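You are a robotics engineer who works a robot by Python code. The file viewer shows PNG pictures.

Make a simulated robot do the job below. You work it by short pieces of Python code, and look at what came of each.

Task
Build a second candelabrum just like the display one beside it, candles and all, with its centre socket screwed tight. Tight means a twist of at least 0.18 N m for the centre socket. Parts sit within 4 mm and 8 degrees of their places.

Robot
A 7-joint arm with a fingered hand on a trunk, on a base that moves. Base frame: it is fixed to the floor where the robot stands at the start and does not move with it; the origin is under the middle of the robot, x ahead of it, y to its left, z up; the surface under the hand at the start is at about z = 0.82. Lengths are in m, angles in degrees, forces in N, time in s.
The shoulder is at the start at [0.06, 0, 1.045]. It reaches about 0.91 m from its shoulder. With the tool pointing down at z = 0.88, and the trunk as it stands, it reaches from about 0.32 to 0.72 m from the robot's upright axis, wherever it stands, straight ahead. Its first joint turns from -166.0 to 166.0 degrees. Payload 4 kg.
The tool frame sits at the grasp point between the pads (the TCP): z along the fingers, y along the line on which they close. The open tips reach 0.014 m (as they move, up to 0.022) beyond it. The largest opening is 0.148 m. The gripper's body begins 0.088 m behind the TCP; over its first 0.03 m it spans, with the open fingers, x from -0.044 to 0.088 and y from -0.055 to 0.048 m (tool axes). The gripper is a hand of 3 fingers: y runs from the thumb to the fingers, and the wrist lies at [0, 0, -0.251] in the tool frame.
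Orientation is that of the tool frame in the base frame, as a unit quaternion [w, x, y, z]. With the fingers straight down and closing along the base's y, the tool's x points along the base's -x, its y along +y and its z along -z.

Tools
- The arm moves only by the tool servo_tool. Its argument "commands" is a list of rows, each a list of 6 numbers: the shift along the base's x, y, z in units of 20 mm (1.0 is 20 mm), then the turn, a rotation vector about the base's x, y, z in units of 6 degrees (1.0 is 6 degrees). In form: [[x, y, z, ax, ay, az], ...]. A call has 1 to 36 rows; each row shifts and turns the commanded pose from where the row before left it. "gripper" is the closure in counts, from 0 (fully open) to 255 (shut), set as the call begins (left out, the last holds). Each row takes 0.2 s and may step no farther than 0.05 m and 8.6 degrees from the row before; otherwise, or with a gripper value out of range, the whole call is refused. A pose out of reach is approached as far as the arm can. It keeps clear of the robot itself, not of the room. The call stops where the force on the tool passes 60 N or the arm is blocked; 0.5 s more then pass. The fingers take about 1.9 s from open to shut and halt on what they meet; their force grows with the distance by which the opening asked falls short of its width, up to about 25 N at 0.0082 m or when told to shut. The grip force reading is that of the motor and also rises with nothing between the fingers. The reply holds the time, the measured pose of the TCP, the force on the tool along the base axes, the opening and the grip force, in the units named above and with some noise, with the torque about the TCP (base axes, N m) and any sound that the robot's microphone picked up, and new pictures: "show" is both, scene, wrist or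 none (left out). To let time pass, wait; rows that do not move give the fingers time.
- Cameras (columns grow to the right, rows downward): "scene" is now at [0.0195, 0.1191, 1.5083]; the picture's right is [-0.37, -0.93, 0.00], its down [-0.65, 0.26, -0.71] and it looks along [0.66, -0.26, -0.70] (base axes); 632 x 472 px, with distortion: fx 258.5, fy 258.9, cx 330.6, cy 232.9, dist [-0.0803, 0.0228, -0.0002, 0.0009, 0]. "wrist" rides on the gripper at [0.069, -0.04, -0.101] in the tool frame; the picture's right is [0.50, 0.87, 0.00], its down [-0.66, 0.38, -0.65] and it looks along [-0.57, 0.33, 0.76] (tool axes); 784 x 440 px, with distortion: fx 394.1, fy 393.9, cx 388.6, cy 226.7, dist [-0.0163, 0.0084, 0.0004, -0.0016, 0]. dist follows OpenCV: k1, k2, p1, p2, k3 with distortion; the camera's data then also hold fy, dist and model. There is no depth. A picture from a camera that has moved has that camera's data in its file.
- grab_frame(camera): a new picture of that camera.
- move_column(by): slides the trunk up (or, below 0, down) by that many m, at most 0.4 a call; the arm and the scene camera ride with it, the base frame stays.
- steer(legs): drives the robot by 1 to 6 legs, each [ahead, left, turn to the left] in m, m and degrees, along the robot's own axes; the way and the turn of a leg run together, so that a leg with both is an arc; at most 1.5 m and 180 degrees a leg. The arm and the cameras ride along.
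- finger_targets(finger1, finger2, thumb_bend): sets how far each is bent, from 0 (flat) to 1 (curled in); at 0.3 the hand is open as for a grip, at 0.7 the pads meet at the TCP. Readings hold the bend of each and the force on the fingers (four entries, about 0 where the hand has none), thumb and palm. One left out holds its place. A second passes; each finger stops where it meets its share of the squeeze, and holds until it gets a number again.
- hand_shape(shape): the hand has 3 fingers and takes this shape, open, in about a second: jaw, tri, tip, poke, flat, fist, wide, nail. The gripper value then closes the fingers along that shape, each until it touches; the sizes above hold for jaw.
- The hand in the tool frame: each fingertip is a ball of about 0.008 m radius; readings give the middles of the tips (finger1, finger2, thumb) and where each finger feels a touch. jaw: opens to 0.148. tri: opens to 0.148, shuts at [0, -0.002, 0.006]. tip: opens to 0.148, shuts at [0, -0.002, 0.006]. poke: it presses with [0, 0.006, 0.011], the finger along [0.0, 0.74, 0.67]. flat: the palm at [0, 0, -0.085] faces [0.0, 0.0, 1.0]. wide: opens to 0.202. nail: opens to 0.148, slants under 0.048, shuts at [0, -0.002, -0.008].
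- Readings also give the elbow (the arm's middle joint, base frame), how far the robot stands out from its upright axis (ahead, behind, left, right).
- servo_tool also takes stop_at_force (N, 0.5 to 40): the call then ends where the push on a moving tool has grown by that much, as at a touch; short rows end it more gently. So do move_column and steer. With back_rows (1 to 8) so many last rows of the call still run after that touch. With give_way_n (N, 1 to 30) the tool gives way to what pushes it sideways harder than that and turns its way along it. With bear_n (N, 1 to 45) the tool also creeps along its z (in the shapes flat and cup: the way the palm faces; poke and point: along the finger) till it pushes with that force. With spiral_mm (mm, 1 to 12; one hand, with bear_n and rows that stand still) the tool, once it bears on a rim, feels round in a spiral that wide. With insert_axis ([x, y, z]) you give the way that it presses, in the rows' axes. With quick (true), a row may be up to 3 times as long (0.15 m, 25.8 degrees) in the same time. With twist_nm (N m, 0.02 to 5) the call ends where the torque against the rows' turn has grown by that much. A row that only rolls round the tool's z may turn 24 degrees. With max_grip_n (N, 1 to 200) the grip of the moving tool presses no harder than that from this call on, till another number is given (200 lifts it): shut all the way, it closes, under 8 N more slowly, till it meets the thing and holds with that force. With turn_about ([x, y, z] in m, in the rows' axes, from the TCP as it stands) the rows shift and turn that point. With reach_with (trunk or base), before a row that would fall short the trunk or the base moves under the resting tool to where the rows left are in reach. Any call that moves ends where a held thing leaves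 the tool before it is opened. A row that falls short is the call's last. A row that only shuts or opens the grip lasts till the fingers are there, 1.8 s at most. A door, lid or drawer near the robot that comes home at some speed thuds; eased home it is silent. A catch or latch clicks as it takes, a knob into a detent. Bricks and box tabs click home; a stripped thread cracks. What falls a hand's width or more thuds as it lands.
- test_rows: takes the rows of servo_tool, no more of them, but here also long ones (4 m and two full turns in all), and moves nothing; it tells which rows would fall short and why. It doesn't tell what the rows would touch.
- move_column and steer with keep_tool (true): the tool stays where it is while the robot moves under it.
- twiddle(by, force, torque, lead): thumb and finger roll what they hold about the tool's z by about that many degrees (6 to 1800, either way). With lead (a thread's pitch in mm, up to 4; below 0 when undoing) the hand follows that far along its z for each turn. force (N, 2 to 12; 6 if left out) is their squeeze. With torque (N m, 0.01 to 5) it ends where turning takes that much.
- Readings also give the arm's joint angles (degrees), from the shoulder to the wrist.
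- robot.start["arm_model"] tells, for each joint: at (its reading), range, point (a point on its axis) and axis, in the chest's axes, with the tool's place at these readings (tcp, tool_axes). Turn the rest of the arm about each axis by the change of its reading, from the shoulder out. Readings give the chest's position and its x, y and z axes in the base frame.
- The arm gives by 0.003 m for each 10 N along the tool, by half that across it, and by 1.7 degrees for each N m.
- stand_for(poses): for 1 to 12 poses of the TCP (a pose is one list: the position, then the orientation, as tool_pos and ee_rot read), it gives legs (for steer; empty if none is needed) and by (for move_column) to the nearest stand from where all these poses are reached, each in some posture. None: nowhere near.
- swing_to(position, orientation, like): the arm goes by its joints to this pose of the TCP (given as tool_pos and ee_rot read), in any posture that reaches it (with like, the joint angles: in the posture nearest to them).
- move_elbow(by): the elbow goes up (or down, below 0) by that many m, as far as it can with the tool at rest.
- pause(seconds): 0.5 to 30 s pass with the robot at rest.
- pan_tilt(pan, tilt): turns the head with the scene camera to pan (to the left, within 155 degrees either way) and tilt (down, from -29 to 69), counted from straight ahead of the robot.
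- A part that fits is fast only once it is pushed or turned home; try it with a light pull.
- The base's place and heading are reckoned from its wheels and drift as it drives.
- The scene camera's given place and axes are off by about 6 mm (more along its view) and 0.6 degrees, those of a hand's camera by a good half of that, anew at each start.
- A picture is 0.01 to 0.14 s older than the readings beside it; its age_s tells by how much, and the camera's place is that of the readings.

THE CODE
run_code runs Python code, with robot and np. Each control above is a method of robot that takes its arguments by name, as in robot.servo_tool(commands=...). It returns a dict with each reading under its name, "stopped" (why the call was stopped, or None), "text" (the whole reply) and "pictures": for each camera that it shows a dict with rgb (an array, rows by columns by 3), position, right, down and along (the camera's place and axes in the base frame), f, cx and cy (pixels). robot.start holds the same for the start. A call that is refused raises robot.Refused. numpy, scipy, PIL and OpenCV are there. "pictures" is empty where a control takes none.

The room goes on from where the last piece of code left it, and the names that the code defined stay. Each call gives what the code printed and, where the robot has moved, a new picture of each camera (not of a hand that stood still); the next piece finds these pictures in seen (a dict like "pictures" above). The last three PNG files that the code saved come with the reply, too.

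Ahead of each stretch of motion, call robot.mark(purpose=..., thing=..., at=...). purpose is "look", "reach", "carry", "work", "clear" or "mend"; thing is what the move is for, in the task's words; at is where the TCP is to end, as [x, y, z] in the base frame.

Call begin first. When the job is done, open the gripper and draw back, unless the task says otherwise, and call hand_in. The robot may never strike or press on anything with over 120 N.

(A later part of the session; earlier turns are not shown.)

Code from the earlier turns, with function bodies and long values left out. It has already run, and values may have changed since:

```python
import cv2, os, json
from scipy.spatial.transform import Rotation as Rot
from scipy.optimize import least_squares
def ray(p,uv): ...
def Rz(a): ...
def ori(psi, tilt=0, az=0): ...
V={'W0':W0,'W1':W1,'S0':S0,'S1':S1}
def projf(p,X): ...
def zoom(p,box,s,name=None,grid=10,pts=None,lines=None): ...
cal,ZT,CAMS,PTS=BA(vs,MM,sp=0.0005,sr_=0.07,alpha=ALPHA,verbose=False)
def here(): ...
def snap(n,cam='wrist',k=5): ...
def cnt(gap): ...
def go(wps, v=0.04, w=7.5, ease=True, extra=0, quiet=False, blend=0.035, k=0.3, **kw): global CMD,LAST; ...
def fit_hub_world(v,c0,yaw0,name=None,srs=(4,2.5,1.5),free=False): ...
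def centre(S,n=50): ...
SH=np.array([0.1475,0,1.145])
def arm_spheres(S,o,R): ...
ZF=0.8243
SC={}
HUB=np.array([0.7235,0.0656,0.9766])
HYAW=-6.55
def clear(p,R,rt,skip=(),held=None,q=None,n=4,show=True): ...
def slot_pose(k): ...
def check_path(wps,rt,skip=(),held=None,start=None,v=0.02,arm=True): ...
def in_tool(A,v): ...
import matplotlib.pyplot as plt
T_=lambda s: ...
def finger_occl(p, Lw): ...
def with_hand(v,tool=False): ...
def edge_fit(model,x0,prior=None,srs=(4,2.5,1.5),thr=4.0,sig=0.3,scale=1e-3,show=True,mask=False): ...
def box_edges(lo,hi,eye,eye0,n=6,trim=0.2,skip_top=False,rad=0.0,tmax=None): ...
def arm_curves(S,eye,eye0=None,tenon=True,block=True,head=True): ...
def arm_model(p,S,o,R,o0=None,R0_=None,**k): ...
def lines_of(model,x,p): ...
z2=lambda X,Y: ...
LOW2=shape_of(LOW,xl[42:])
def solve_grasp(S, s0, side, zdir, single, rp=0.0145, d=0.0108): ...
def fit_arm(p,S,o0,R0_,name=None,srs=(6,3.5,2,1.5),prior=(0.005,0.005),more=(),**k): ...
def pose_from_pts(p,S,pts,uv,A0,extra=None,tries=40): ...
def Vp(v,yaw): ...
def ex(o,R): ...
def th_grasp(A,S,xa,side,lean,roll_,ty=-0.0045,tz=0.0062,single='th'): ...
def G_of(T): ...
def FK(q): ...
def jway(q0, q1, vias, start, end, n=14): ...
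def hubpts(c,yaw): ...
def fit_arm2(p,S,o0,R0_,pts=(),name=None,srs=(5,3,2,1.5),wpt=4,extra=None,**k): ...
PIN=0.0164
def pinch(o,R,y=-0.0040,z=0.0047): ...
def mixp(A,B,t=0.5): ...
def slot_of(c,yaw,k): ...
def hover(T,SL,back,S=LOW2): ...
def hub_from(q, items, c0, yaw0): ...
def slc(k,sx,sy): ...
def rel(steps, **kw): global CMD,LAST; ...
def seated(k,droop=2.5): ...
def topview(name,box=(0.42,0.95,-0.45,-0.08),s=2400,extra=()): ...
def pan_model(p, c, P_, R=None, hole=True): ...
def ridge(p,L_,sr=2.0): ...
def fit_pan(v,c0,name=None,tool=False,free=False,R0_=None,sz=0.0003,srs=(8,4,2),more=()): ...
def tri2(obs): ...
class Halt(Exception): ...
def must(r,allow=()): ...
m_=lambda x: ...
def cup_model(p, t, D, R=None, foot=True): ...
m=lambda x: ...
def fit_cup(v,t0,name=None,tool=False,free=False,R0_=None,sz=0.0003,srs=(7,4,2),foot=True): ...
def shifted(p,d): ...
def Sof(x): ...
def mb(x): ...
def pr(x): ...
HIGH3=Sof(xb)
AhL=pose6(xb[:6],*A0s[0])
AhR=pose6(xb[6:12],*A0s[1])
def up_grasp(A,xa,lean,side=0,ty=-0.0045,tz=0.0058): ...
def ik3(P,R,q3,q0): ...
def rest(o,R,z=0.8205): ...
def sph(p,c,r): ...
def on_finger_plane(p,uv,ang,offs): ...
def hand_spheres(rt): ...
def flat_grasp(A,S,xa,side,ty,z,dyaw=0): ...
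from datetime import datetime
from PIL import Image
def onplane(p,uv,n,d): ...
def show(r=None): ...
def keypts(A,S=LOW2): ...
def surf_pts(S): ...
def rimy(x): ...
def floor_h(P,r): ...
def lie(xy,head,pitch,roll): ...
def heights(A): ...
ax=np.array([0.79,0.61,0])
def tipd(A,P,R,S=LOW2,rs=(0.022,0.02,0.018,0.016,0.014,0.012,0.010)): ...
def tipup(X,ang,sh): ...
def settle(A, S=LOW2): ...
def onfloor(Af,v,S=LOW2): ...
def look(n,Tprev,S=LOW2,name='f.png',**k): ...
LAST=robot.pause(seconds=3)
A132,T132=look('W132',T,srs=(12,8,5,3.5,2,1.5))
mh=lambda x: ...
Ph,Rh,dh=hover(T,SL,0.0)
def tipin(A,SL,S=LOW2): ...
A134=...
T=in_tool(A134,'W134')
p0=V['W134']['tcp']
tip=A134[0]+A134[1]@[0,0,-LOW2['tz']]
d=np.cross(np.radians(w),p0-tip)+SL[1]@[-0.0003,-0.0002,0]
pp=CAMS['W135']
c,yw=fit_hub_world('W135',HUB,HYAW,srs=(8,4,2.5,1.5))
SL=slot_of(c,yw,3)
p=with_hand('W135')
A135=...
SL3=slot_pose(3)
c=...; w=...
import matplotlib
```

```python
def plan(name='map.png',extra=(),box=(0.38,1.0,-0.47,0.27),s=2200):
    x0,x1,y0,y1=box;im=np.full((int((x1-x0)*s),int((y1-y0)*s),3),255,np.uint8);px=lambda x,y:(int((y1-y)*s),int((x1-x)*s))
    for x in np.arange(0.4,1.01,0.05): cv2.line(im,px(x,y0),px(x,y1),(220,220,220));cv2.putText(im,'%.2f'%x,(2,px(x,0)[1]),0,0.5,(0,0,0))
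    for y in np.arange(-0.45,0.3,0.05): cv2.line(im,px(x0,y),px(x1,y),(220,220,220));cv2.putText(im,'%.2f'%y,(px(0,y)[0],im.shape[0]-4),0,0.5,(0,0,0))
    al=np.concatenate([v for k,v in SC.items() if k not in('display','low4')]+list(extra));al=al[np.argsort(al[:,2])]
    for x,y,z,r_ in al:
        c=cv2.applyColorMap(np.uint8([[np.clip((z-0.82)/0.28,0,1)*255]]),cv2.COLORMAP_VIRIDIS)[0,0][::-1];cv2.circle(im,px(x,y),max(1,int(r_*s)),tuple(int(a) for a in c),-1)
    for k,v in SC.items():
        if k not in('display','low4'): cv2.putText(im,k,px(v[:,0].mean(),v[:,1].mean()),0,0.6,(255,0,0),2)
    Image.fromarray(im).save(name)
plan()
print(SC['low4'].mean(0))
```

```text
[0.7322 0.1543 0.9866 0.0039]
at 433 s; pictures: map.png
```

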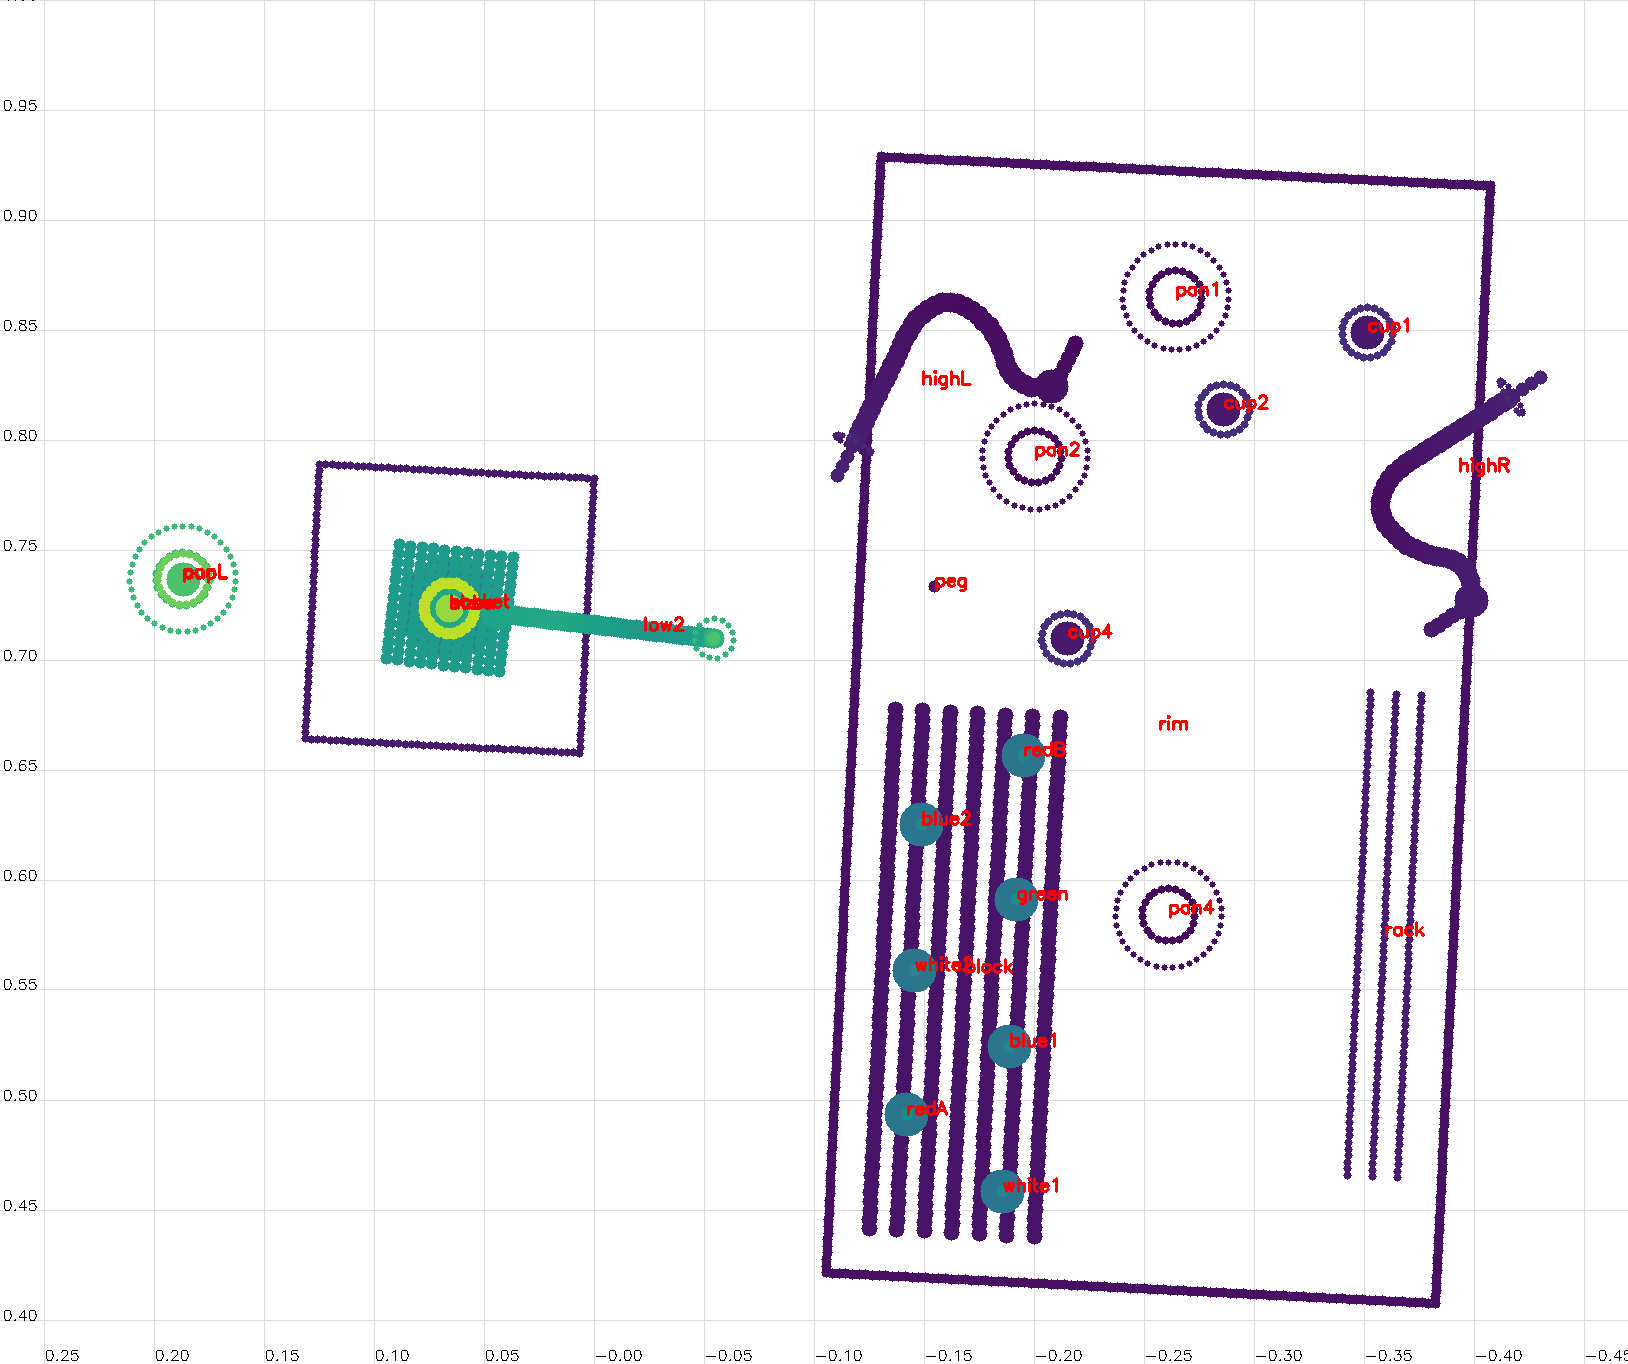

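```python
SHAPE='tip'
TA=[30,150,-90];RS=0.0116
def stem_grasp(A,R,za,S=HIGH3):
    # TCP and common tip radius so that all three tips touch the stem at z_arm=za
    d=A[1][:,2];c0=A[0]+A[1]@[0.0701,0,za];e1,e2=A[1][:,0],A[1][:,1]
    U=[R@Rz(t)@[1.,0,0] for t in TA]
    def f(x): return [np.hypot(x[0]+x[2]*u@e1,x[1]+x[2]*u@e2)-RS for u in U]
    s=least_squares(f,[0,0,0.013],x_scale=1e-3);x=s.x
    ang=np.sort([np.degrees(np.arctan2(x[1]+x[2]*u@e2,x[0]+x[2]*u@e1))%360 for u in U]);gap=np.diff(np.r_[ang,ang[0]+360]).max()
    return c0+x[0]*e1+x[1]*e2-0.0057*R[:,2],x[2],180-gap
def sdist(a,b): return (np.linalg.norm(a[:,None,:3]-b[None,:,:3],axis=2)-a[:,None,3]-b[None,:,3]).min()
def hw(P,R,r,keys=None):
    h=hand_spheres(r);s=np.concatenate([v for k,v in h.items() if keys is None or k in keys]);return np.c_[P+s[:,:3]@R.T,s[:,3]]
FING=('f1','f2','th','f1tip','f2tip','thtip')
def near(obs,P,rad=0.33): return obs[np.linalg.norm(obs[:,:3]-P,axis=1)<rad]
def search(A,name,tilts,azs,psis,zas,top=25,ropen=0.005):
    c0=A[0]+A[1]@[0.07,0,0.045];arm=arm_spheres(HIGH3,*A);loc=(arm[:,:3]-A[0])@A[1]
    rest_=arm[(loc[:,2]>0.0665)|(loc[:,0]<0.06)];rim=near(SC['rim'],c0,0.07)
    oth=near(np.concatenate([v for k,v in SC.items() if k not in(name,'rim','display')]),c0+[0,0,0.1],0.25);out=[]
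    for tl in tilts:
      for az in azs:
        for ps in psis:
          R=ori(ps,tl,az)
          for za in zas:
            P,r,m=stem_grasp(A,R,za);rc=np.linalg.norm(P-0.251*R[:,2]-SH)
            if rc>0.655 or m<15: continue
            f0=hw(P,R,r,FING);f1=hw(P,R,r+ropen,FING);f=np.r_[f0,f1]
            dr=sdist(f,rim);dp=sdist(f0,rest_);fl=(f[:,2]-f[:,3]-ZF).min()
            if min(dr,dp,fl+0.002)<-0.003: continue
            do=sdist(hw(P,R,r+ropen),oth)
            t=R.T@-A[1][:,0];out.append((m,tl,az,ps,za,r*1e3,rc,dr*1e3,dp*1e3,fl*1e3,do*1e3,np.degrees(np.arctan2(t[1],t[0]))))
    return np.array(out)
import time;t0=time.time()
O=search(AhL,'highL',(15,25,35,45),(-60,-45,-30,-15,0),range(-150,91,15),(0.036,0.042,0.048,0.054))
print(time.time()-t0,len(O));np.set_printoptions(linewidth=200)
print('margin tilt az psi za r reach rim arm floor others phi')
ok=O[O[:,10]>5];sc=ok[:,0]+8*np.minimum(np.minimum(ok[:,7],ok[:,8]),1.5)
print(ok[np.argsort(-sc)[:30]].round(3))
```

```text
3.2823054790496826 59
margin tilt az psi za r reach rim arm floor others phi
[[  33.502   45.       0.     -60.       0.042   12.949    0.527   -0.986    1.902   -4.804   12.095 -131.1  ]
 [  44.418   45.       0.      75.       0.042   12.993    0.528   -2.423   -2.426   -3.695    7.673    3.9  ]
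 [  44.418   45.       0.     -45.       0.042   12.993    0.528   -2.423   -2.426   -3.58    11.744 -116.1  ]
 [  33.502   45.       0.     -60.       0.048   12.949    0.521   -1.392   -0.933   -3.661    8.288 -131.1  ]
 [  33.502   45.       0.      60.       0.048   12.949    0.521   -1.392   -0.933   -4.372    8.288  -11.1  ]
 [  28.911   35.       0.     -45.       0.042   13.457    0.554   -1.433   -0.758   -1.195   15.664 -113.205]
 [  28.911   35.       0.      75.       0.042   13.457    0.554   -1.433   -0.758   -1.195   10.041    6.795]
 [  18.081   35.       0.     -75.       0.042   13.326    0.554   -0.343    0.679   -3.627   16.588 -143.205]
 [  18.081   35.       0.      45.       0.042   13.326    0.554   -0.343    2.572   -3.627   16.588  -23.205]
 [  16.336   35.       0.      60.       0.048   13.296    0.548   -0.252    0.339   -0.761   18.402   -8.205]
 [  16.336   35.       0.     -60.       0.048   13.296    0.548   -0.252    0.339   -0.761   18.402 -128.205]
 [  16.336   35.       0.      60.       0.042   13.296    0.554   -0.328    3.938   -1.904   15.1     -8.205]
 [  16.336   35.       0.     -60.       0.042   13.296    0.554   -0.328    3.938   -1.904   19.542 -128.205]
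 [  18.081   35.       0.     -75.       0.036   13.326    0.559   -2.149    2.865   -4.77    19.042 -143.205]
 [  18.081   35.       0.      45.       0.036   13.326    0.559   -2.149    5.022   -4.77    19.042  -23.205]
 [  19.739   15.     -15.     -30.       0.042   14.526    0.627   -1.41    -2.577    1.867   22.356  -94.108]
 [  19.739   15.     -15.      90.       0.042   14.526    0.627   -1.41    -2.577    1.867   16.956   25.892]
 [  15.597   15.     -30.     -30.       0.042   14.465    0.631   -1.718   -2.115    1.31    23.882  -93.609]
 [  15.597   15.     -30.      90.       0.042   14.465    0.631   -1.718   -2.115    1.31    19.901   26.391]
 [  15.597   15.     -30.    -150.       0.042   14.465    0.631   -1.718   -2.254    1.31    19.901  146.391]
 [  18.081   35.       0.     -75.       0.048   13.326    0.548   -2.598   -2.466   -2.484   15.13  -143.205]
 [  18.081   35.       0.      45.       0.048   13.326    0.548   -2.598   -0.698   -2.484   15.13   -23.205]
 [  19.739   15.     -15.    -150.       0.042   14.526    0.627   -1.41    -2.854    1.867   16.956  145.892]
 [  16.336   35.       0.      60.       0.036   13.296    0.56    -2.694    6.883   -3.047   12.051   -8.205]
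 [  16.336   35.       0.     -60.       0.036   13.296    0.56    -2.694    6.883   -3.047   16.339 -128.205]
 [  16.579   35.     -60.      60.       0.048   13.494    0.605   -2.944   -1.858   -0.815    5.697    1.126]]
at 433 s; pictures: none, as the robot has not moved
```

```python
def hw2(P,R,r):
    s=hw(P,R,r,FING).copy();s[:,3]=np.where(s[:,3]<0.011,s[:,3]-0.0012,s[:,3]-0.001);return s
def rate(A,tl,az,ps,za,name='highL',ropen=0.005):
    c0=A[0]+A[1]@[0.07,0,0.045];arm=arm_spheres(HIGH3,*A);loc=(arm[:,:3]-A[0])@A[1]
    rest_=arm[(loc[:,2]>0.0665)|(loc[:,0]<0.06)];rim=near(SC['rim'],c0,0.07)
    R=ori(ps,tl,az);P,r,m=stem_grasp(A,R,za);f0=hw2(P,R,r);f1=hw2(P,R,r+ropen);f=np.r_[f0,f1]
    ins=f[:,1]<rimy(f[:,0]) if name=='highL' else f[:,1]>-0.398
    t=R.T@-A[1][:,0]
    return np.array([m,tl,az,ps,za*1e3,r*1e3,np.linalg.norm(P-0.251*R[:,2]-SH)*1e3,sdist(f,rim)*1e3,sdist(f0,rest_)*1e3,sdist(f1,rest_)*1e3,(f[:,2]-f[:,3]-np.where(ins,ZF,0.8205)).min()*1e3,np.degrees(np.arctan2(t[1],t[0]))])
O=np.array([rate(AhL,tl,az,ps,za) for tl in (20,25,30,35,40) for az in (-20,-10,0,10) for ps in range(-60,-19,8) for za in (0.038,0.040,0.042,0.044)])
sc=O[:,0]+10*np.minimum(O[:,7:11].min(1),0.5)
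print('margin tilt az psi za r reach rim arm armopen floor phi');print(O[np.argsort(-sc)[:14]].round(1))
```

```text
margin tilt az psi za r reach rim arm armopen floor phi
[[  33.4   40.   -10.   -52.    44.    13.   534.    -0.5    1.9    4.2   -0.  -119.7]
 [  30.2   35.     0.   -44.    42.    13.5  554.2   -0.4    0.1    1.7    0.  -112.2]
 [  38.4   40.     0.   -44.    42.    13.2  539.8   -0.9   -0.7    1.2   -1.2 -113.6]
 [  38.8   40.   -10.   -44.    44.    13.   534.1   -1.3   -0.3    2.1    0.8 -111.7]
 [  21.5   35.   -10.   -60.    44.    13.2  548.7    0.5    3.9    5.8    0.5 -126.8]
 [  24.6   35.   -10.   -52.    44.    13.2  548.8    0.1    2.5    4.4    1.3 -118.8]
 [  46.    40.   -10.   -36.    44.    13.   534.2   -2.1   -2.     0.3    1.5 -103.7]
 [  31.1   35.   -10.   -44.    44.    13.3  549.    -0.6   -0.1    2.2    1.8 -110.8]
 [  21.5   35.     0.   -52.    44.    13.4  552.1    1.2    1.5    3.6    0.2 -120.2]
 [  21.7   30.   -10.   -44.    44.    13.5  565.8    0.1    0.6    2.2    3.1 -110. ]
 [  38.4   40.     0.   -44.    44.    13.2  537.9   -0.1   -1.6    0.7   -0.8 -113.6]
 [  20.4   30.     0.   -44.    42.    13.7  570.5    0.2    0.9    2.5    1.5 -111. ]
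 [  30.2   35.     0.   -44.    44.    13.5  552.3    0.5   -0.8    1.1    0.4 -112.2]
 [  30.3   40.   -10.   -60.    44.    13.   533.8   -0.     3.8    5.9   -0.9 -127.7]]
at 433 s; pictures: none, as the robot has not moved
```

```python
GL=(36,-8,-47,0.044);print(rate(AhL,*GL).round(1))
RG=ori(GL[2],GL[0],GL[1]);PG,rG,_=stem_grasp(AhL,RG,GL[3]);print(PG,rG)
qn=np.array(LAST['joint angles'],float);CMD=None;p0,R0_=here()
SHAPE='nail';Pb=p0-0.022*R0_[:,2];Pc=p0-0.068*R0_[:,2]+[0,-0.012,0.008]
check_path([(Pb,R0_),(Pc,R0_)],0.019,skip=('low2',),arm=False)
SHAPE='tip';qc=ik3(Pc,R0_,qn[2],qn);clear(Pc,R0_,0.082,q=qc,n=5);clear(Pc+0.008*R0_[:,2],R0_,0.06,q=qc,n=3)
Pa=PG+[-0.003,0,0.032]
for q3 in (0,15,28): qa=ik3(Pa,RG,q3,np.array([0,60,q3,80,0,15,-30.]));print(qa.round(0));clear(Pa,RG,0.019,q=qa,n=4)
qa=ik3(Pa,RG,25,qa)
wps,cs=jway(qc,qa,[(0.3,np.array([0.665,-0.085,1.025])),(0.55,np.array([0.715,-0.14,1.0])),(0.8,np.array([0.785,-0.145,0.925]))],(Pc,R0_),(Pa,RG))
for rt in (0.07,0.045,0.019): check_path(wps,rt,start=(Pc,R0_),arm=False)
for t in np.linspace(0,1,8): print(cs(t).round(0),FK(cs(t))[0].round(3));clear(*FK(cs(t)),0.03,q=cs(t),n=3)
check_path([(PG,RG)],rG+0.005,start=(Pa,RG),arm=False)
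```

```text
[  29.9   36.    -8.   -47.    44.    13.2  546.    -0.3    0.6    2.7    1.1 -114.3]
[ 0.8199 -0.1289  0.8448] 0.013232182522581256
   path rows 4 max reach 0.343 th/hub 11.3@0 thtip/hub 19.2@0 th/stem 23.5@0 f1tip/hub 25.9@0 f1/hub 27.3@0 f1/socket 28.9@0 
   reach 0.292 q [ 22  53  29 140   6 -96   1] f1tip/socket 28.2 f1/socket 32.0 thtip/hub 40.3 th/hub 42.2 thtip/stem 42.8
   reach 0.299 q [ 22  53  29 140   6 -96   1] thtip/hub 26.9 f2tip/low2 27.5 th/hub 29.5
[ 12.  56.  -0.  84.  29.   5. -83.]
   reach 0.538 q [ 12  56   0  84  29   5 -83] wrist/low2 9.5 f1tip/highL 12.7 f1/highL 12.9 thtip/highL 15.8
[ 22.  57.  15.  84. -63.   8.   0.]
   reach 0.538 q [ 22  57  15  84 -63   8   0] wrist/low2 9.5 f1tip/highL 12.7 f1/highL 12.9 thtip/highL 15.8
[ 30.  60.  28.  84. -83.  15.  12.]
   reach 0.538 q [ 30  60  28  84 -83  15  12] wrist/low2 9.5 f1tip/highL 12.7 f1/highL 12.9 thtip/highL 15.8
   path rows 24 max reach 0.538 thtip/pan2 4.8@23 th/blue2 6.4@9 th/pan2 9.4@23 wrist/low2 9.5@23 thtip/floor 12.7@23 th/redB 14.0@12 
   path rows 24 max reach 0.538 th/blue2 8.0@9 wrist/low2 9.5@23 th/redB 15.3@12 thtip/pan2 18.3@23 f1tip/highL 20.4@23 th/pan2 20.8@23 
   path rows 24 max reach 0.538 wrist/low2 9.5@23 f1tip/highL 12.7@23 f1/highL 12.9@23 thtip/highL 15.8@23 th/highL 16.4@23 th/blue2 20.2@9 
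[ 22.  53.  29. 140.   6. -96.   1.] [ 0.657 -0.002  0.997]
   reach 0.292 q [ 22  53  29 140   6 -96   1] thtip/hub 35.3 f2tip/low2 35.4 th/hub 37.6
[ 34.  44.  28. 142.  -6. -81.   3.] [ 0.662 -0.045  1.018]
   reach 0.283 q [ 34  44  28 142  -6 -81   3] f2tip/low2 31.6 thtip/low2 32.4 f2/low2 37.2
[ 43.  38.  27. 140. -18. -66.   4.] [ 0.664 -0.082  1.025]
   reach 0.292 q [ 43  38  27 140 -18 -66   4] f1tip/low2 31.1 thtip/low2 31.3 f1/low2 35.9
[ 48.  36.  26. 132. -31. -50.   5.] [ 0.684 -0.116  1.018]
   reach 0.335 q [ 48  36  26 132 -31 -50   5] f1/low2 30.0 f1tip/low2 30.4 th/blue2 33.8
[ 48.  40.  25. 119. -43. -34.   6.] [ 0.721 -0.143  0.995]
   reach 0.398 q [ 48  40  25 119 -43 -34   6] th/blue2 18.2 th/redB 31.6 f1/low2 32.6
[ 43.  47.  25. 105. -55. -18.   8.] [ 0.764 -0.15   0.954]
   reach 0.461 q [ 43  47  25 105 -55 -18   8] th/redB 22.3 palm/redB 25.1 cam/blue2 28.1
[ 36.  54.  25.  93. -67.  -2.   9.] [ 0.795 -0.14   0.907]
   reach 0.508 q [ 36  54  25  93 -67  -2   9] cam/blue2 28.2 thtip/highL 38.1 palm/low2 38.3
[ 28.  59.  25.  84. -79.  14.  10.] [ 0.817 -0.129  0.877]
   reach 0.538 q [ 28  59  25  84 -79  14  10] wrist/low2 9.5 f1tip/highL 13.4 f1/highL 15.5
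   path rows 2 max reach 0.546 thtip/floor -0.1@1 f2tip/highL 1.4@1 f1/highL 1.5@1 f1tip/highL 2.4@1 f1tip/rim 2.5@1 th/floor 2.6@1
at 433 s; pictures: none, as the robot has not moved
```

```python
GL=(35.5,0,-45,0.043);print(rate(AhL,*GL).round(1))
RG=ori(GL[2],GL[0],GL[1]);PG,rG,_=stem_grasp(AhL,RG,GL[3]);Pa=PG+[-0.003,0,0.030];qa=ik3(Pa,RG,25,qa);print(qa.round(0))
wps,cs=jway(qc,qa,[(0.3,np.array([0.667,-0.085,1.035])),(0.55,np.array([0.722,-0.138,1.015])),(0.8,np.array([0.79,-0.143,0.935]))],(Pc,R0_),(Pa,RG))
for rt in (0.05,0.019): check_path(wps,rt,start=(Pc,R0_),arm=False)
robot.mark(purpose='clear',thing='right low arm',at=[float(x) for x in Pc])
LAST=robot.servo_tool(commands=[[0.]*6]*2,gripper=cnt(0.023));show()
CMD=None;p0,R0_=here()
must(go([(Pb,R0_),(Pc,R0_)],v=0.015,w=3,blend=0.008))
snap('W136')
robot.mark(purpose='reach',thing='high arm for the far slot',at=[float(x) for x in PG])
LAST=robot.hand_shape(shape='tip');print(LAST['stopped'],LAST['finger_gap'])
must(go(wps,v=0.028,w=6,gripper=cnt(0.022),max_grip_n=12,extra=1))
snap('W137');p=with_hand('W137')
A137=fit_arm(p,HIGH3,*AhL,name='f.png',prior=(0.005,0.004),srs=(10,6,3.5,2,1.5));print(A137[0],A137[1].round(3));show()
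Image.fromarray(V['W136']['rgb']).save('a.png')
```

```text
[  29.8   35.5    0.   -45.    43.    13.4  551.7    0.1    0.     1.7    0.1 -113.3]
[ 30.  60.  25.  82. -53.  10. -18.]
   path rows 23 max reach 0.544 thtip/pan2 11.0@22 th/pan2 13.5@22 thtip/floor 15.9@22 f1/low2 17.5@13 th/floor 19.3@22 th/blue2 20.7@9 
   path rows 23 max reach 0.544 f1tip/highL 11.9@22 f1/highL 12.0@22 thtip/highL 14.3@22 th/highL 15.7@22 wrist/low2 23.5@22 thtip/rim 23.6@22 
t 434.4 None z 0.9819 F [1.0, 0.1, 0.1] gap 0.0227 grip 0.1 [0.1, 0.1, 0.0, 0.1, 0.0, 0.0] 
    tips [[17.7, 10.1, -7.6], [-17.5, 9.6, -8.2], [-0.2, -18.9, -8.4]] 
    touch []
t 436.1 stop None F [0.3, 0.0, -0.5] T [-0.02, 0.0, 0.01] gap 0.0228 grip 0.2 ff [0.1, 0.1, 0.0, 0.1] q [22, 52, 28, 140, 6, -96, 1] ch 1.1458
   at [ 0.6563 -0.0037  0.9987] err mm [-0.9 -1.3  1.6] deg [ 0.    0.14 -0.01]
None 0.1409
t 440.9 stop None F [0.0, -1.1, -0.1] T [0.01, -0.03, 0.02] gap 0.0218 grip 0.1 ff [0.1, 0.1, 0.0, 0.1] q [32, 60, 28, 82, -64, 11, -9] ch 1.1458
   at [ 0.8172 -0.1297  0.8771] err mm [-0.7 -0.1  2.5] deg [-0.06 -0.21 -0.23]
  arm fit: shift mm [-0.88  0.64  0.91] turn [ 0.33 -0.64 -0.17] med px 0.18 sd [0.09 0.05 0.07] [0.06 0.11 0.06]
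[ 0.829  -0.2114  0.8318] [[ 0.448 -0.164 -0.879]
 [ 0.894  0.081  0.441]
 [-0.002 -0.983  0.183]]
t 440.9 None z 0.8773 F [0.0, -1.1, -0.1] gap 0.0218 grip 0.1 [0.1, 0.1, 0.0, 0.0, 0.0, 0.1] 
    tips [[16.4, 9.6, 5.9], [-15.2, 9.4, 6.0], [-0.6, -18.7, 6.3]] 
    touch []
at 441 s; pictures: scene, wrist, f.png, a.png
```

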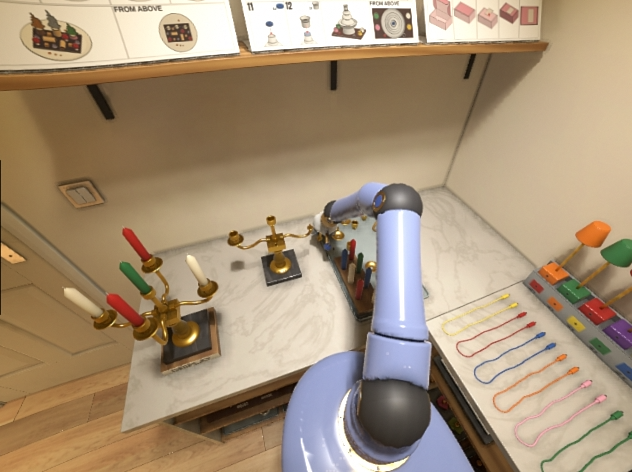

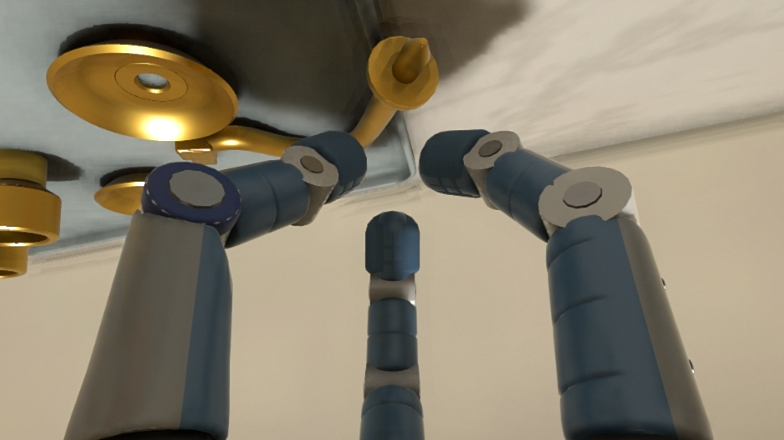

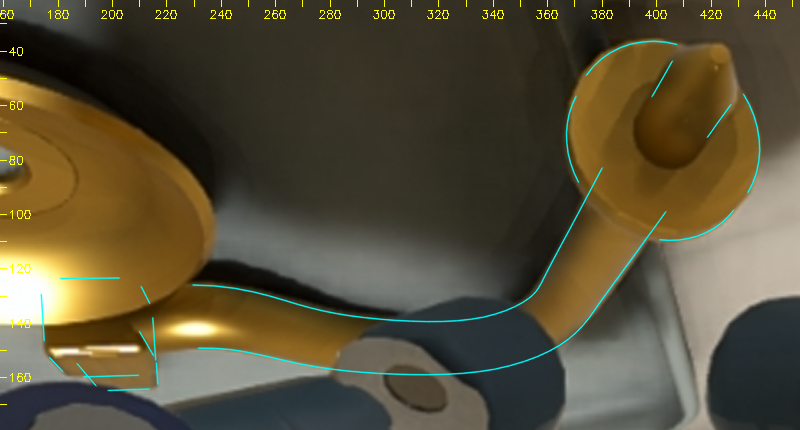

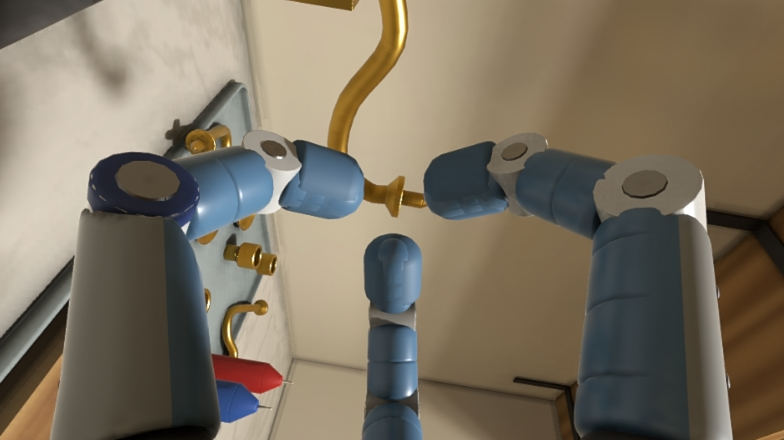

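```python
A=mixp(AhL,A137,0.6);SC['highL']=arm_spheres(HIGH3,*A)
PG,rG,_=stem_grasp(A,RG,GL[3])
def stemrel(A,v,S=HIGH3,tips=None):
    o,R=in_tool(A,v);tp=np.array(tips if tips is not None else V[v]['tips']);l=(tp-o)@R
    for nm,t in zip(('f1','f2','th'),l): print('   ',nm,'z_arm %.1f gap %.1f ang %.0f'%(t[2]*1e3,(np.hypot(t[0]-0.0701,t[1])-RS)*1e3,np.degrees(np.arctan2(t[1],t[0]-0.0701))))
    print('    stem vs tool axis %.1f deg'%np.degrees(np.arccos(-R[2,2])),'tenon az %.0f'%np.degrees(np.arctan2(-R[1,0],-R[0,0])))
r=go([(PG+A[1][:,0]*0.001+[0,0,0.008],RG),(PG,RG)],v=0.007,w=3,blend=0.004,stop_at_force=3);show()
snap('W138');p=with_hand('W138')
A138=fit_arm(p,HIGH3,*A,name='f.png',prior=(0.003,0.002),srs=(6,3.5,2,1.5));stemrel(A138,'W138');stemrel(A,'W138')
print(stem_grasp(A138,V['W138']['R'],GL[3])[0]-V['W138']['tcp'])
```

```text
t 442.5 stop None F [0.0, -0.4, 0.4] T [-0.01, -0.03, -0.01] gap 0.0218 grip 0.0 ff [0.0, 0.0, 0.6, 0.0] q [29, 63, 25, 80, -65, 9, -7] ch 1.1458
   >> touch: [-, -, [0.0047, -0.0203, 0.0143]]
   at [ 0.82   -0.1279  0.8459] err mm [-0.4  1.3  0.4] deg [-0.04 -0.12  0.14]
t 442.5 None z 0.8461 F [0.0, -0.4, 0.4] gap 0.0218 grip 0.0 [0.0, 0.0, 0.0, 0.0, 0.6, 0.0] 
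    tips [[16.4, 9.6, 5.9], [-15.2, 9.4, 6.0], [-0.6, -18.7, 6.3]] 
    touch [None, None, [4.7, -20.3, 14.3]]
  arm fit: shift mm [-0.48  1.46 -0.42] turn [-0.11  0.12  0.87] med px 0.16 sd [0.64 0.12 1.14] [0.89 0.55 0.44]
    f1 z_arm 52.7 gap 5.0 ang 7
    f2 z_arm 29.4 gap 4.4 ang -75
    th z_arm 43.5 gap 4.4 ang 160
    stem vs tool axis 48.2 deg tenon az -114
    f1 z_arm 54.9 gap 5.5 ang 10
    f2 z_arm 31.5 gap 3.7 ang -72
    th z_arm 45.3 gap 4.3 ang 157
    stem vs tool axis 48.5 deg tenon az -113
[-0.0013  0.     -0.001 ]
at 443 s; pictures: scene, wrist, f.png
```

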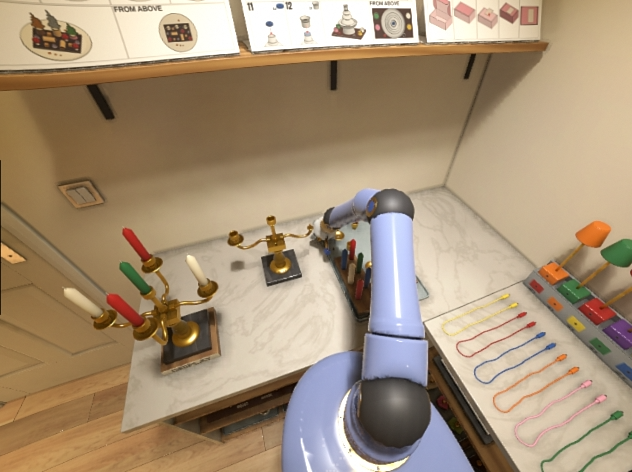

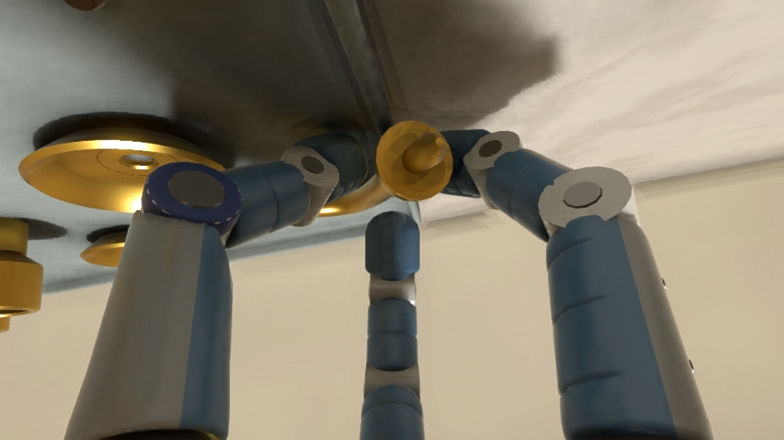

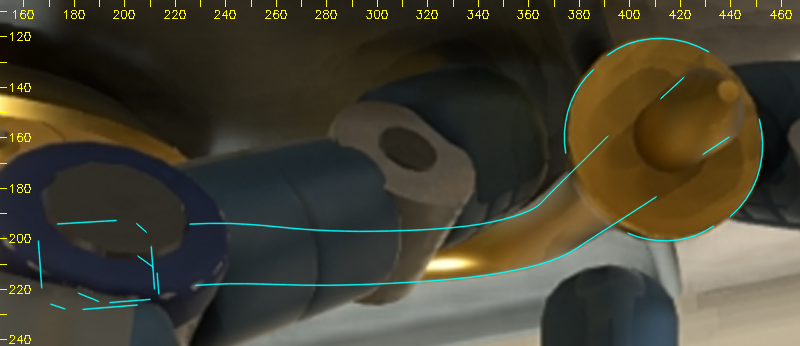

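```python
A=mixp(A,A138,0.5)
a0=A[0]+A[1]@[0.0048,0.0,-0.019];a1=A[0]+A[1]@[0.053,0,-0.0083];ax=(a1-a0)/np.linalg.norm(a1-a0)
def erect(A,b):
    Q=Rot.from_rotvec(ax*np.radians(b)).as_matrix();return a0+Q@(A[0]-a0),Q@A[1]
if erect(A,20)[1][2,2]<A[1][2,2]: ax=-ax
R1=ori(-50,22,-12);W=[]
for t in (0.2,0.4,0.6,0.8,1):
    B=erect(A,57*t);Rt=mixp((PG,RG),(PG,R1),t)[1];P,r_,m=stem_grasp(B,Rt,GL[3]);W.append((P,Rt))
    print(P,'r %.1f m %.0f elev %.0f az %.0f misal %.0f'%(r_*1e3,m,np.degrees(np.arcsin(B[1][2,2])),np.degrees(np.arctan2(B[1][1,2],B[1][0,2])),np.degrees(np.arccos(-B[1][:,2]@Rt[:,2]))))
check_path(W,0.013,skip=('highL',))
robot.mark(purpose='carry',thing='high arm: stand it up in the fingers',at=[float(x) for x in W[-1][0]])
LAST=robot.servo_tool(commands=[[0.]*6]*4,gripper=255,max_grip_n=7);show()
if LAST['grip_force']<5: LAST=robot.servo_tool(commands=[[0.]*6]*2);show()
stemrel(A,'W138',tips=LAST['fingertips'])
must(LAST)
r=go(W,v=0.009,w=4,blend=0.005);show()
snap('W139');p=with_hand('W139')
Bf=erect(A,57)
zoom(CAMS['W139'],(100,0,600,300),3,'z.png',lines=lines_of(lambda x:arm_model(p,HIGH3,*Bf,*Bf),np.zeros(6),p));
```

```text
[ 0.8222 -0.1295  0.8533] r 12.9 m 42 elev 22 az 153 misal 40
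[ 0.8263 -0.1308  0.861 ] r 12.4 m 51 elev 33 az 152 misal 31
[ 0.8319 -0.1325  0.868 ] r 12.1 m 55 elev 44 az 151 misal 23
[ 0.8388 -0.1345  0.8739] r 11.8 m 56 elev 55 az 147 misal 16
[ 0.8468 -0.1366  0.8783] r 11.7 m 59 elev 65 az 140 misal 11
   path rows 4 max reach 0.619 f1tip/rim 6.5@0 thtip/rim 7.7@0 f1/rim 11.2@0 th/rim 11.4@0 thtip/floor 11.9@0 f2tip/rim 14.4@0 q6 max 36 q7 -48..-41
t 444.2 None z 0.8464 F [1.1, -0.3, 2.2] gap 0.0106 grip 6.6 [4.6, 6.1, 0.1, 0.0, 7.0, 0.1] 
    tips [[9.0, 6.3, 5.2], [-9.5, 7.3, 6.1], [-0.3, -13.8, 6.6]] 
    touch [[7.3, 1.6, 3.5], [-11.1, 1.8, 15.0], [1.4, -8.8, 6.3]]
    f1 z_arm 49.2 gap -0.8 ang -4
    f2 z_arm 34.9 gap 0.3 ang -66
    th z_arm 43.9 gap -0.6 ang 158
    stem vs tool axis 48.3 deg tenon az -113
t 445.9 stop None F [0.3, 0.2, -0.4] T [0.04, 0.02, -0.01] gap 0.0106 grip 6.9 ff [5.1, 0.0, 4.7, 0.0] q [27, 71, 39, 55, -52, 44, -26] ch 1.1458
   >> touch: [[0.0081, 0.0004, 0.0057], -, [0.0036, -0.0081, 0.006]]
   at [ 0.8459 -0.1368  0.8771] err mm [-0.9 -0.2 -1.2] deg [ 0.2  -0.19  0.02]
t 445.9 None z 0.8772 F [0.3, 0.2, -0.4] gap 0.0106 grip 6.9 [5.1, 0.0, 0.1, 0.0, 4.7, 0.0] 
    tips [[10.4, 5.5, 5.7], [-3.7, 2.0, 2.6], [0.4, -13.3, 4.9]] 
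    touch [[8.1, 0.4, 5.7], None, [3.6, -8.1, 6.0]]
at 446 s; pictures: scene, wrist, z.png
```

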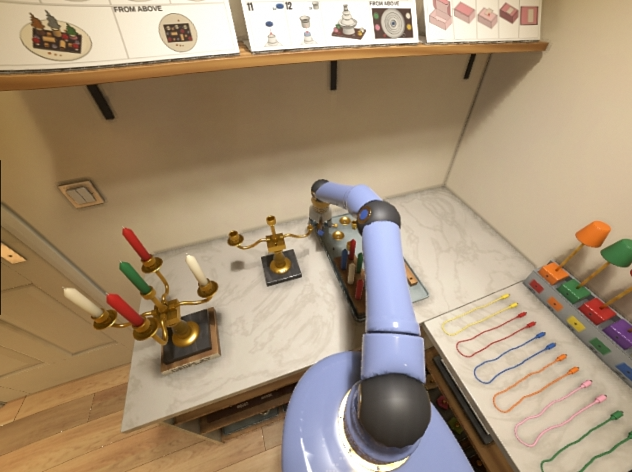

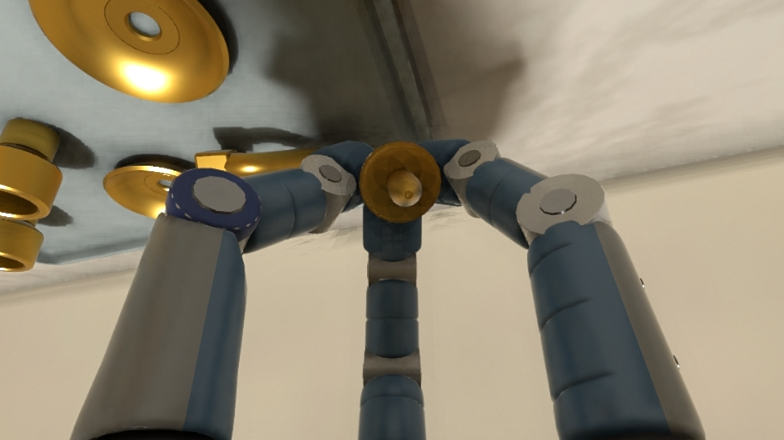

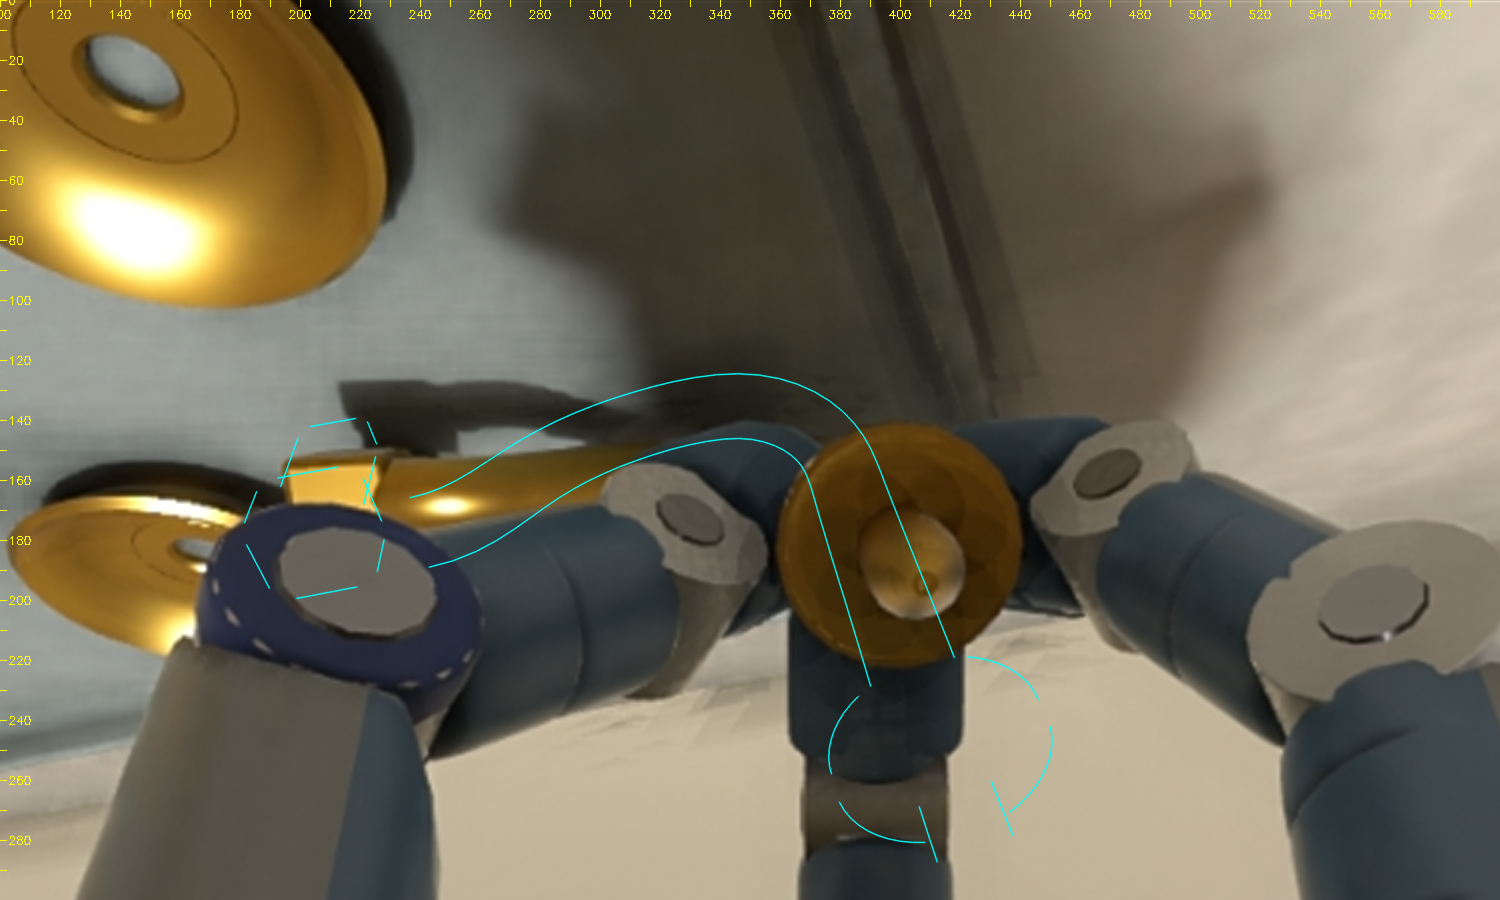

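```python
pt=with_hand('W139',tool=True)
o_,d_=ray(pt,(400,182));pc=o_+d_/np.linalg.norm(d_)*0.1045
sc_=np.array([0.0058,-0.0039,0.0058]);z=(pc-sc_);print(pc,np.linalg.norm(z));z/=np.linalg.norm(z)
o_,d_=ray(pt,(211,163));d_/=np.linalg.norm(d_)
best=None
for a in np.arange(0,360,1.):
    x=np.cross(z,[0,0,1.]);x/=np.linalg.norm(x);x=Rot.from_rotvec(z*np.radians(a)).as_matrix()@x;Rr=np.c_[x,np.cross(z,x),z];o=pc-Rr@[HIGH3['L'],0,HIGH3['H']]
    e=np.linalg.norm(projf(pt,o+Rr@[0.001,0,0.0134])[0]-[211,165])
    if best is None or e<best[0]: best=(e,o,Rr)
print(best[0])
T139=fit_arm2(pt,HIGH3,best[1],best[2],pts=[((HIGH3['L'],0,HIGH3['H']+PIN),(408.5,193))],name='f.png',srs=(8,5,3,2))
A139=(V['W139']['tcp']+V['W139']['R']@T139[0],V['W139']['R']@T139[1]);print(A139[0],A139[1].round(2));stemrel(A139,'W139')
s=arm_spheres(HIGH3,*A139);print('lowest',((s[:,2]-s[:,3]).min()-ZF)*1e3,'belly',((s[:40,2]-s[:40,3]).min()-ZF)*1e3,'tenon',(A139[0]+A139[1]@[0,0,-0.0204])[2]-ZF)
print((T139[0]+T139[1]@[0.0701,0,0.043])*1e3)
```

```text
[ 0.0185 -0.0087 -0.0185] 0.027814666565281223
1.5941682820502545
  arm fit: shift mm [-0.48  0.6  -0.46] turn [ 2.82  1.99 -3.08] med px 0.28 pts [-0.6  0.6]
[ 0.8466 -0.2128  0.8395] [[ 0.36 -0.63 -0.68]
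 [ 0.93  0.23  0.28]
 [-0.02 -0.74  0.67]]
    f1 z_arm 45.6 gap -1.3 ang -14
    f2 z_arm 43.1 gap 1.2 ang -91
    th z_arm 45.0 gap -0.2 ang -174
    stem vs tool axis 26.2 deg tenon az -120
lowest 0.41661495630973544 belly 3.722810770343754 tenon 0.0014567580162454519
[ 6.1556 -3.8825  8.2349]
at 446 s; pictures: f.png
```

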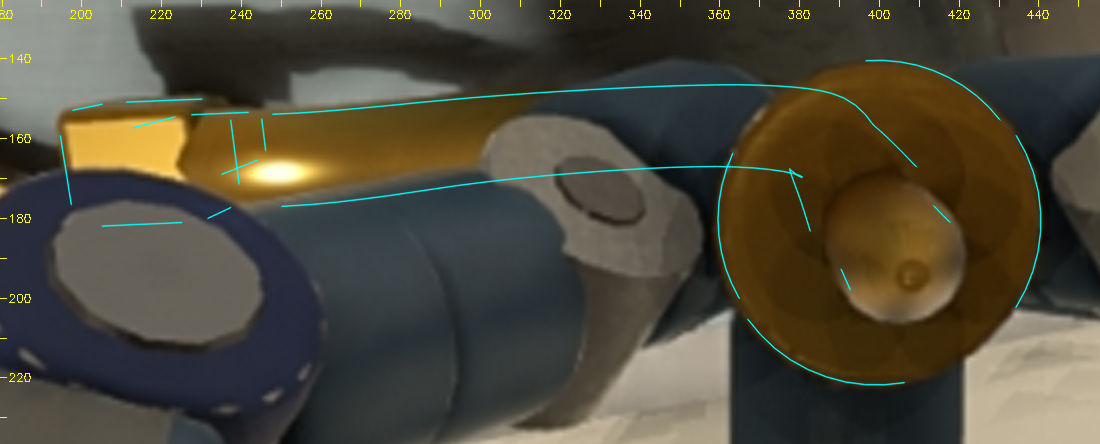

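```python
A=A139;a0=A[0]+A[1]@[0.0048,0.0,-0.019];a1=A[0]+A[1]@[0.053,0,-0.0083];a1[2]=ZF+0.0046+0.001;ax=(a1-a0)/np.linalg.norm(a1-a0)
if erect(A,10)[1][2,2]<A[1][2,2]: ax=-ax
CMD=None;p0,R0_=here();sp=T139[0]+T139[1]@[0.0701,0,0.0455]
W=[]
for b,t,dx in ((-14,0.9,-0.002),(-24,1,-0.004),(-31,1,-0.005)):
    B=erect(A,b);B=(B[0]+[dx,0,0],B[1]);Rt=mixp((p0,R0_),(p0,RG),t)[1];P=B[0]+B[1]@[0.0701,0,0.0455]-Rt@sp;W.append((P,Rt))
    s=arm_spheres(HIGH3,*B);print(P,'elev %.0f'%np.degrees(np.arcsin(B[1][2,2])),'rim %.1f'%(sdist(s,SC['rim'])*1e3),'pan2 %.1f'%(sdist(s,SC['pan2'])*1e3),'low %.1f'%(((s[:40,2]-s[:40,3]).min()-ZF)*1e3))
check_path(W,0.012,skip=('highL',))
robot.mark(purpose='mend',thing='high arm: lay it back and regrip the stem',at=[float(x) for x in W[-1][0]])
r=go(W,v=0.009,w=5,blend=0.005);show()
LAST=robot.servo_tool(commands=[[0.]*6],gripper=cnt(0.021),max_grip_n=200);show()
snap('W140');p=with_hand('W140');Bf=B
zoom(CAMS['W140'],(100,0,600,300),3,'z.png',lines=lines_of(lambda x:arm_model(p,HIGH3,*Bf,*Bf),np.zeros(6),p));
```

```text
[ 0.8346 -0.1344  0.8681] elev 29 rim 12.1 pan2 13.0 low 3.6
[ 0.8286 -0.133   0.8601] elev 19 rim 9.5 pan2 8.2 low 3.4
[ 0.8258 -0.1322  0.8541] elev 12 rim 5.4 pan2 6.1 low 3.0
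   path rows 5 max reach 0.604 f1tip/rim 4.6@4 thtip/rim 8.2@4 f1/rim 8.6@4 thtip/floor 11.0@4 th/rim 11.7@4 th/floor 13.4@4 q6 max 29 q7 -84..-47
t 447.6 stop None F [0.8, 0.0, 0.9] T [0.04, -0.02, 0.01] gap 0.006 grip 2.2 ff [0.6, 0.1, 0.6, 0.1] q [31, 64, 27, 78, -62, 12, -11] ch 1.1458
   >> touch: [[0.0056, 0.0006, 0.0068], -, [0.005, -0.0087, 0.0087]]
   at [ 0.8266 -0.1337  0.8553] err mm [ 0.8 -1.5  1.3] deg [-0.38  0.2  -0.32]
t 447.6 None z 0.8559 F [0.8, 0.0, 0.9] gap 0.006 grip 2.2 [0.6, 0.1, 0.1, 0.1, 0.6, 0.1] 
    tips [[8.8, 4.8, 6.2], [-4.4, 3.3, 5.8], [0.4, -12.1, 4.2]] 
    touch [[5.6, 0.6, 6.8], None, [5.0, -8.7, 8.7]]
t 448.6 None z 0.8557 F [-0.1, 0.7, -0.1] gap 0.0204 grip 0.0 [0.0, 0.1, 0.1, 0.0, 0.0, 0.0] 
    tips [[16.4, 8.9, 5.8], [-15.9, 8.5, 5.9], [-0.3, -18.0, 5.8]] 
    touch []
at 449 s; pictures: scene, wrist, z.png
```

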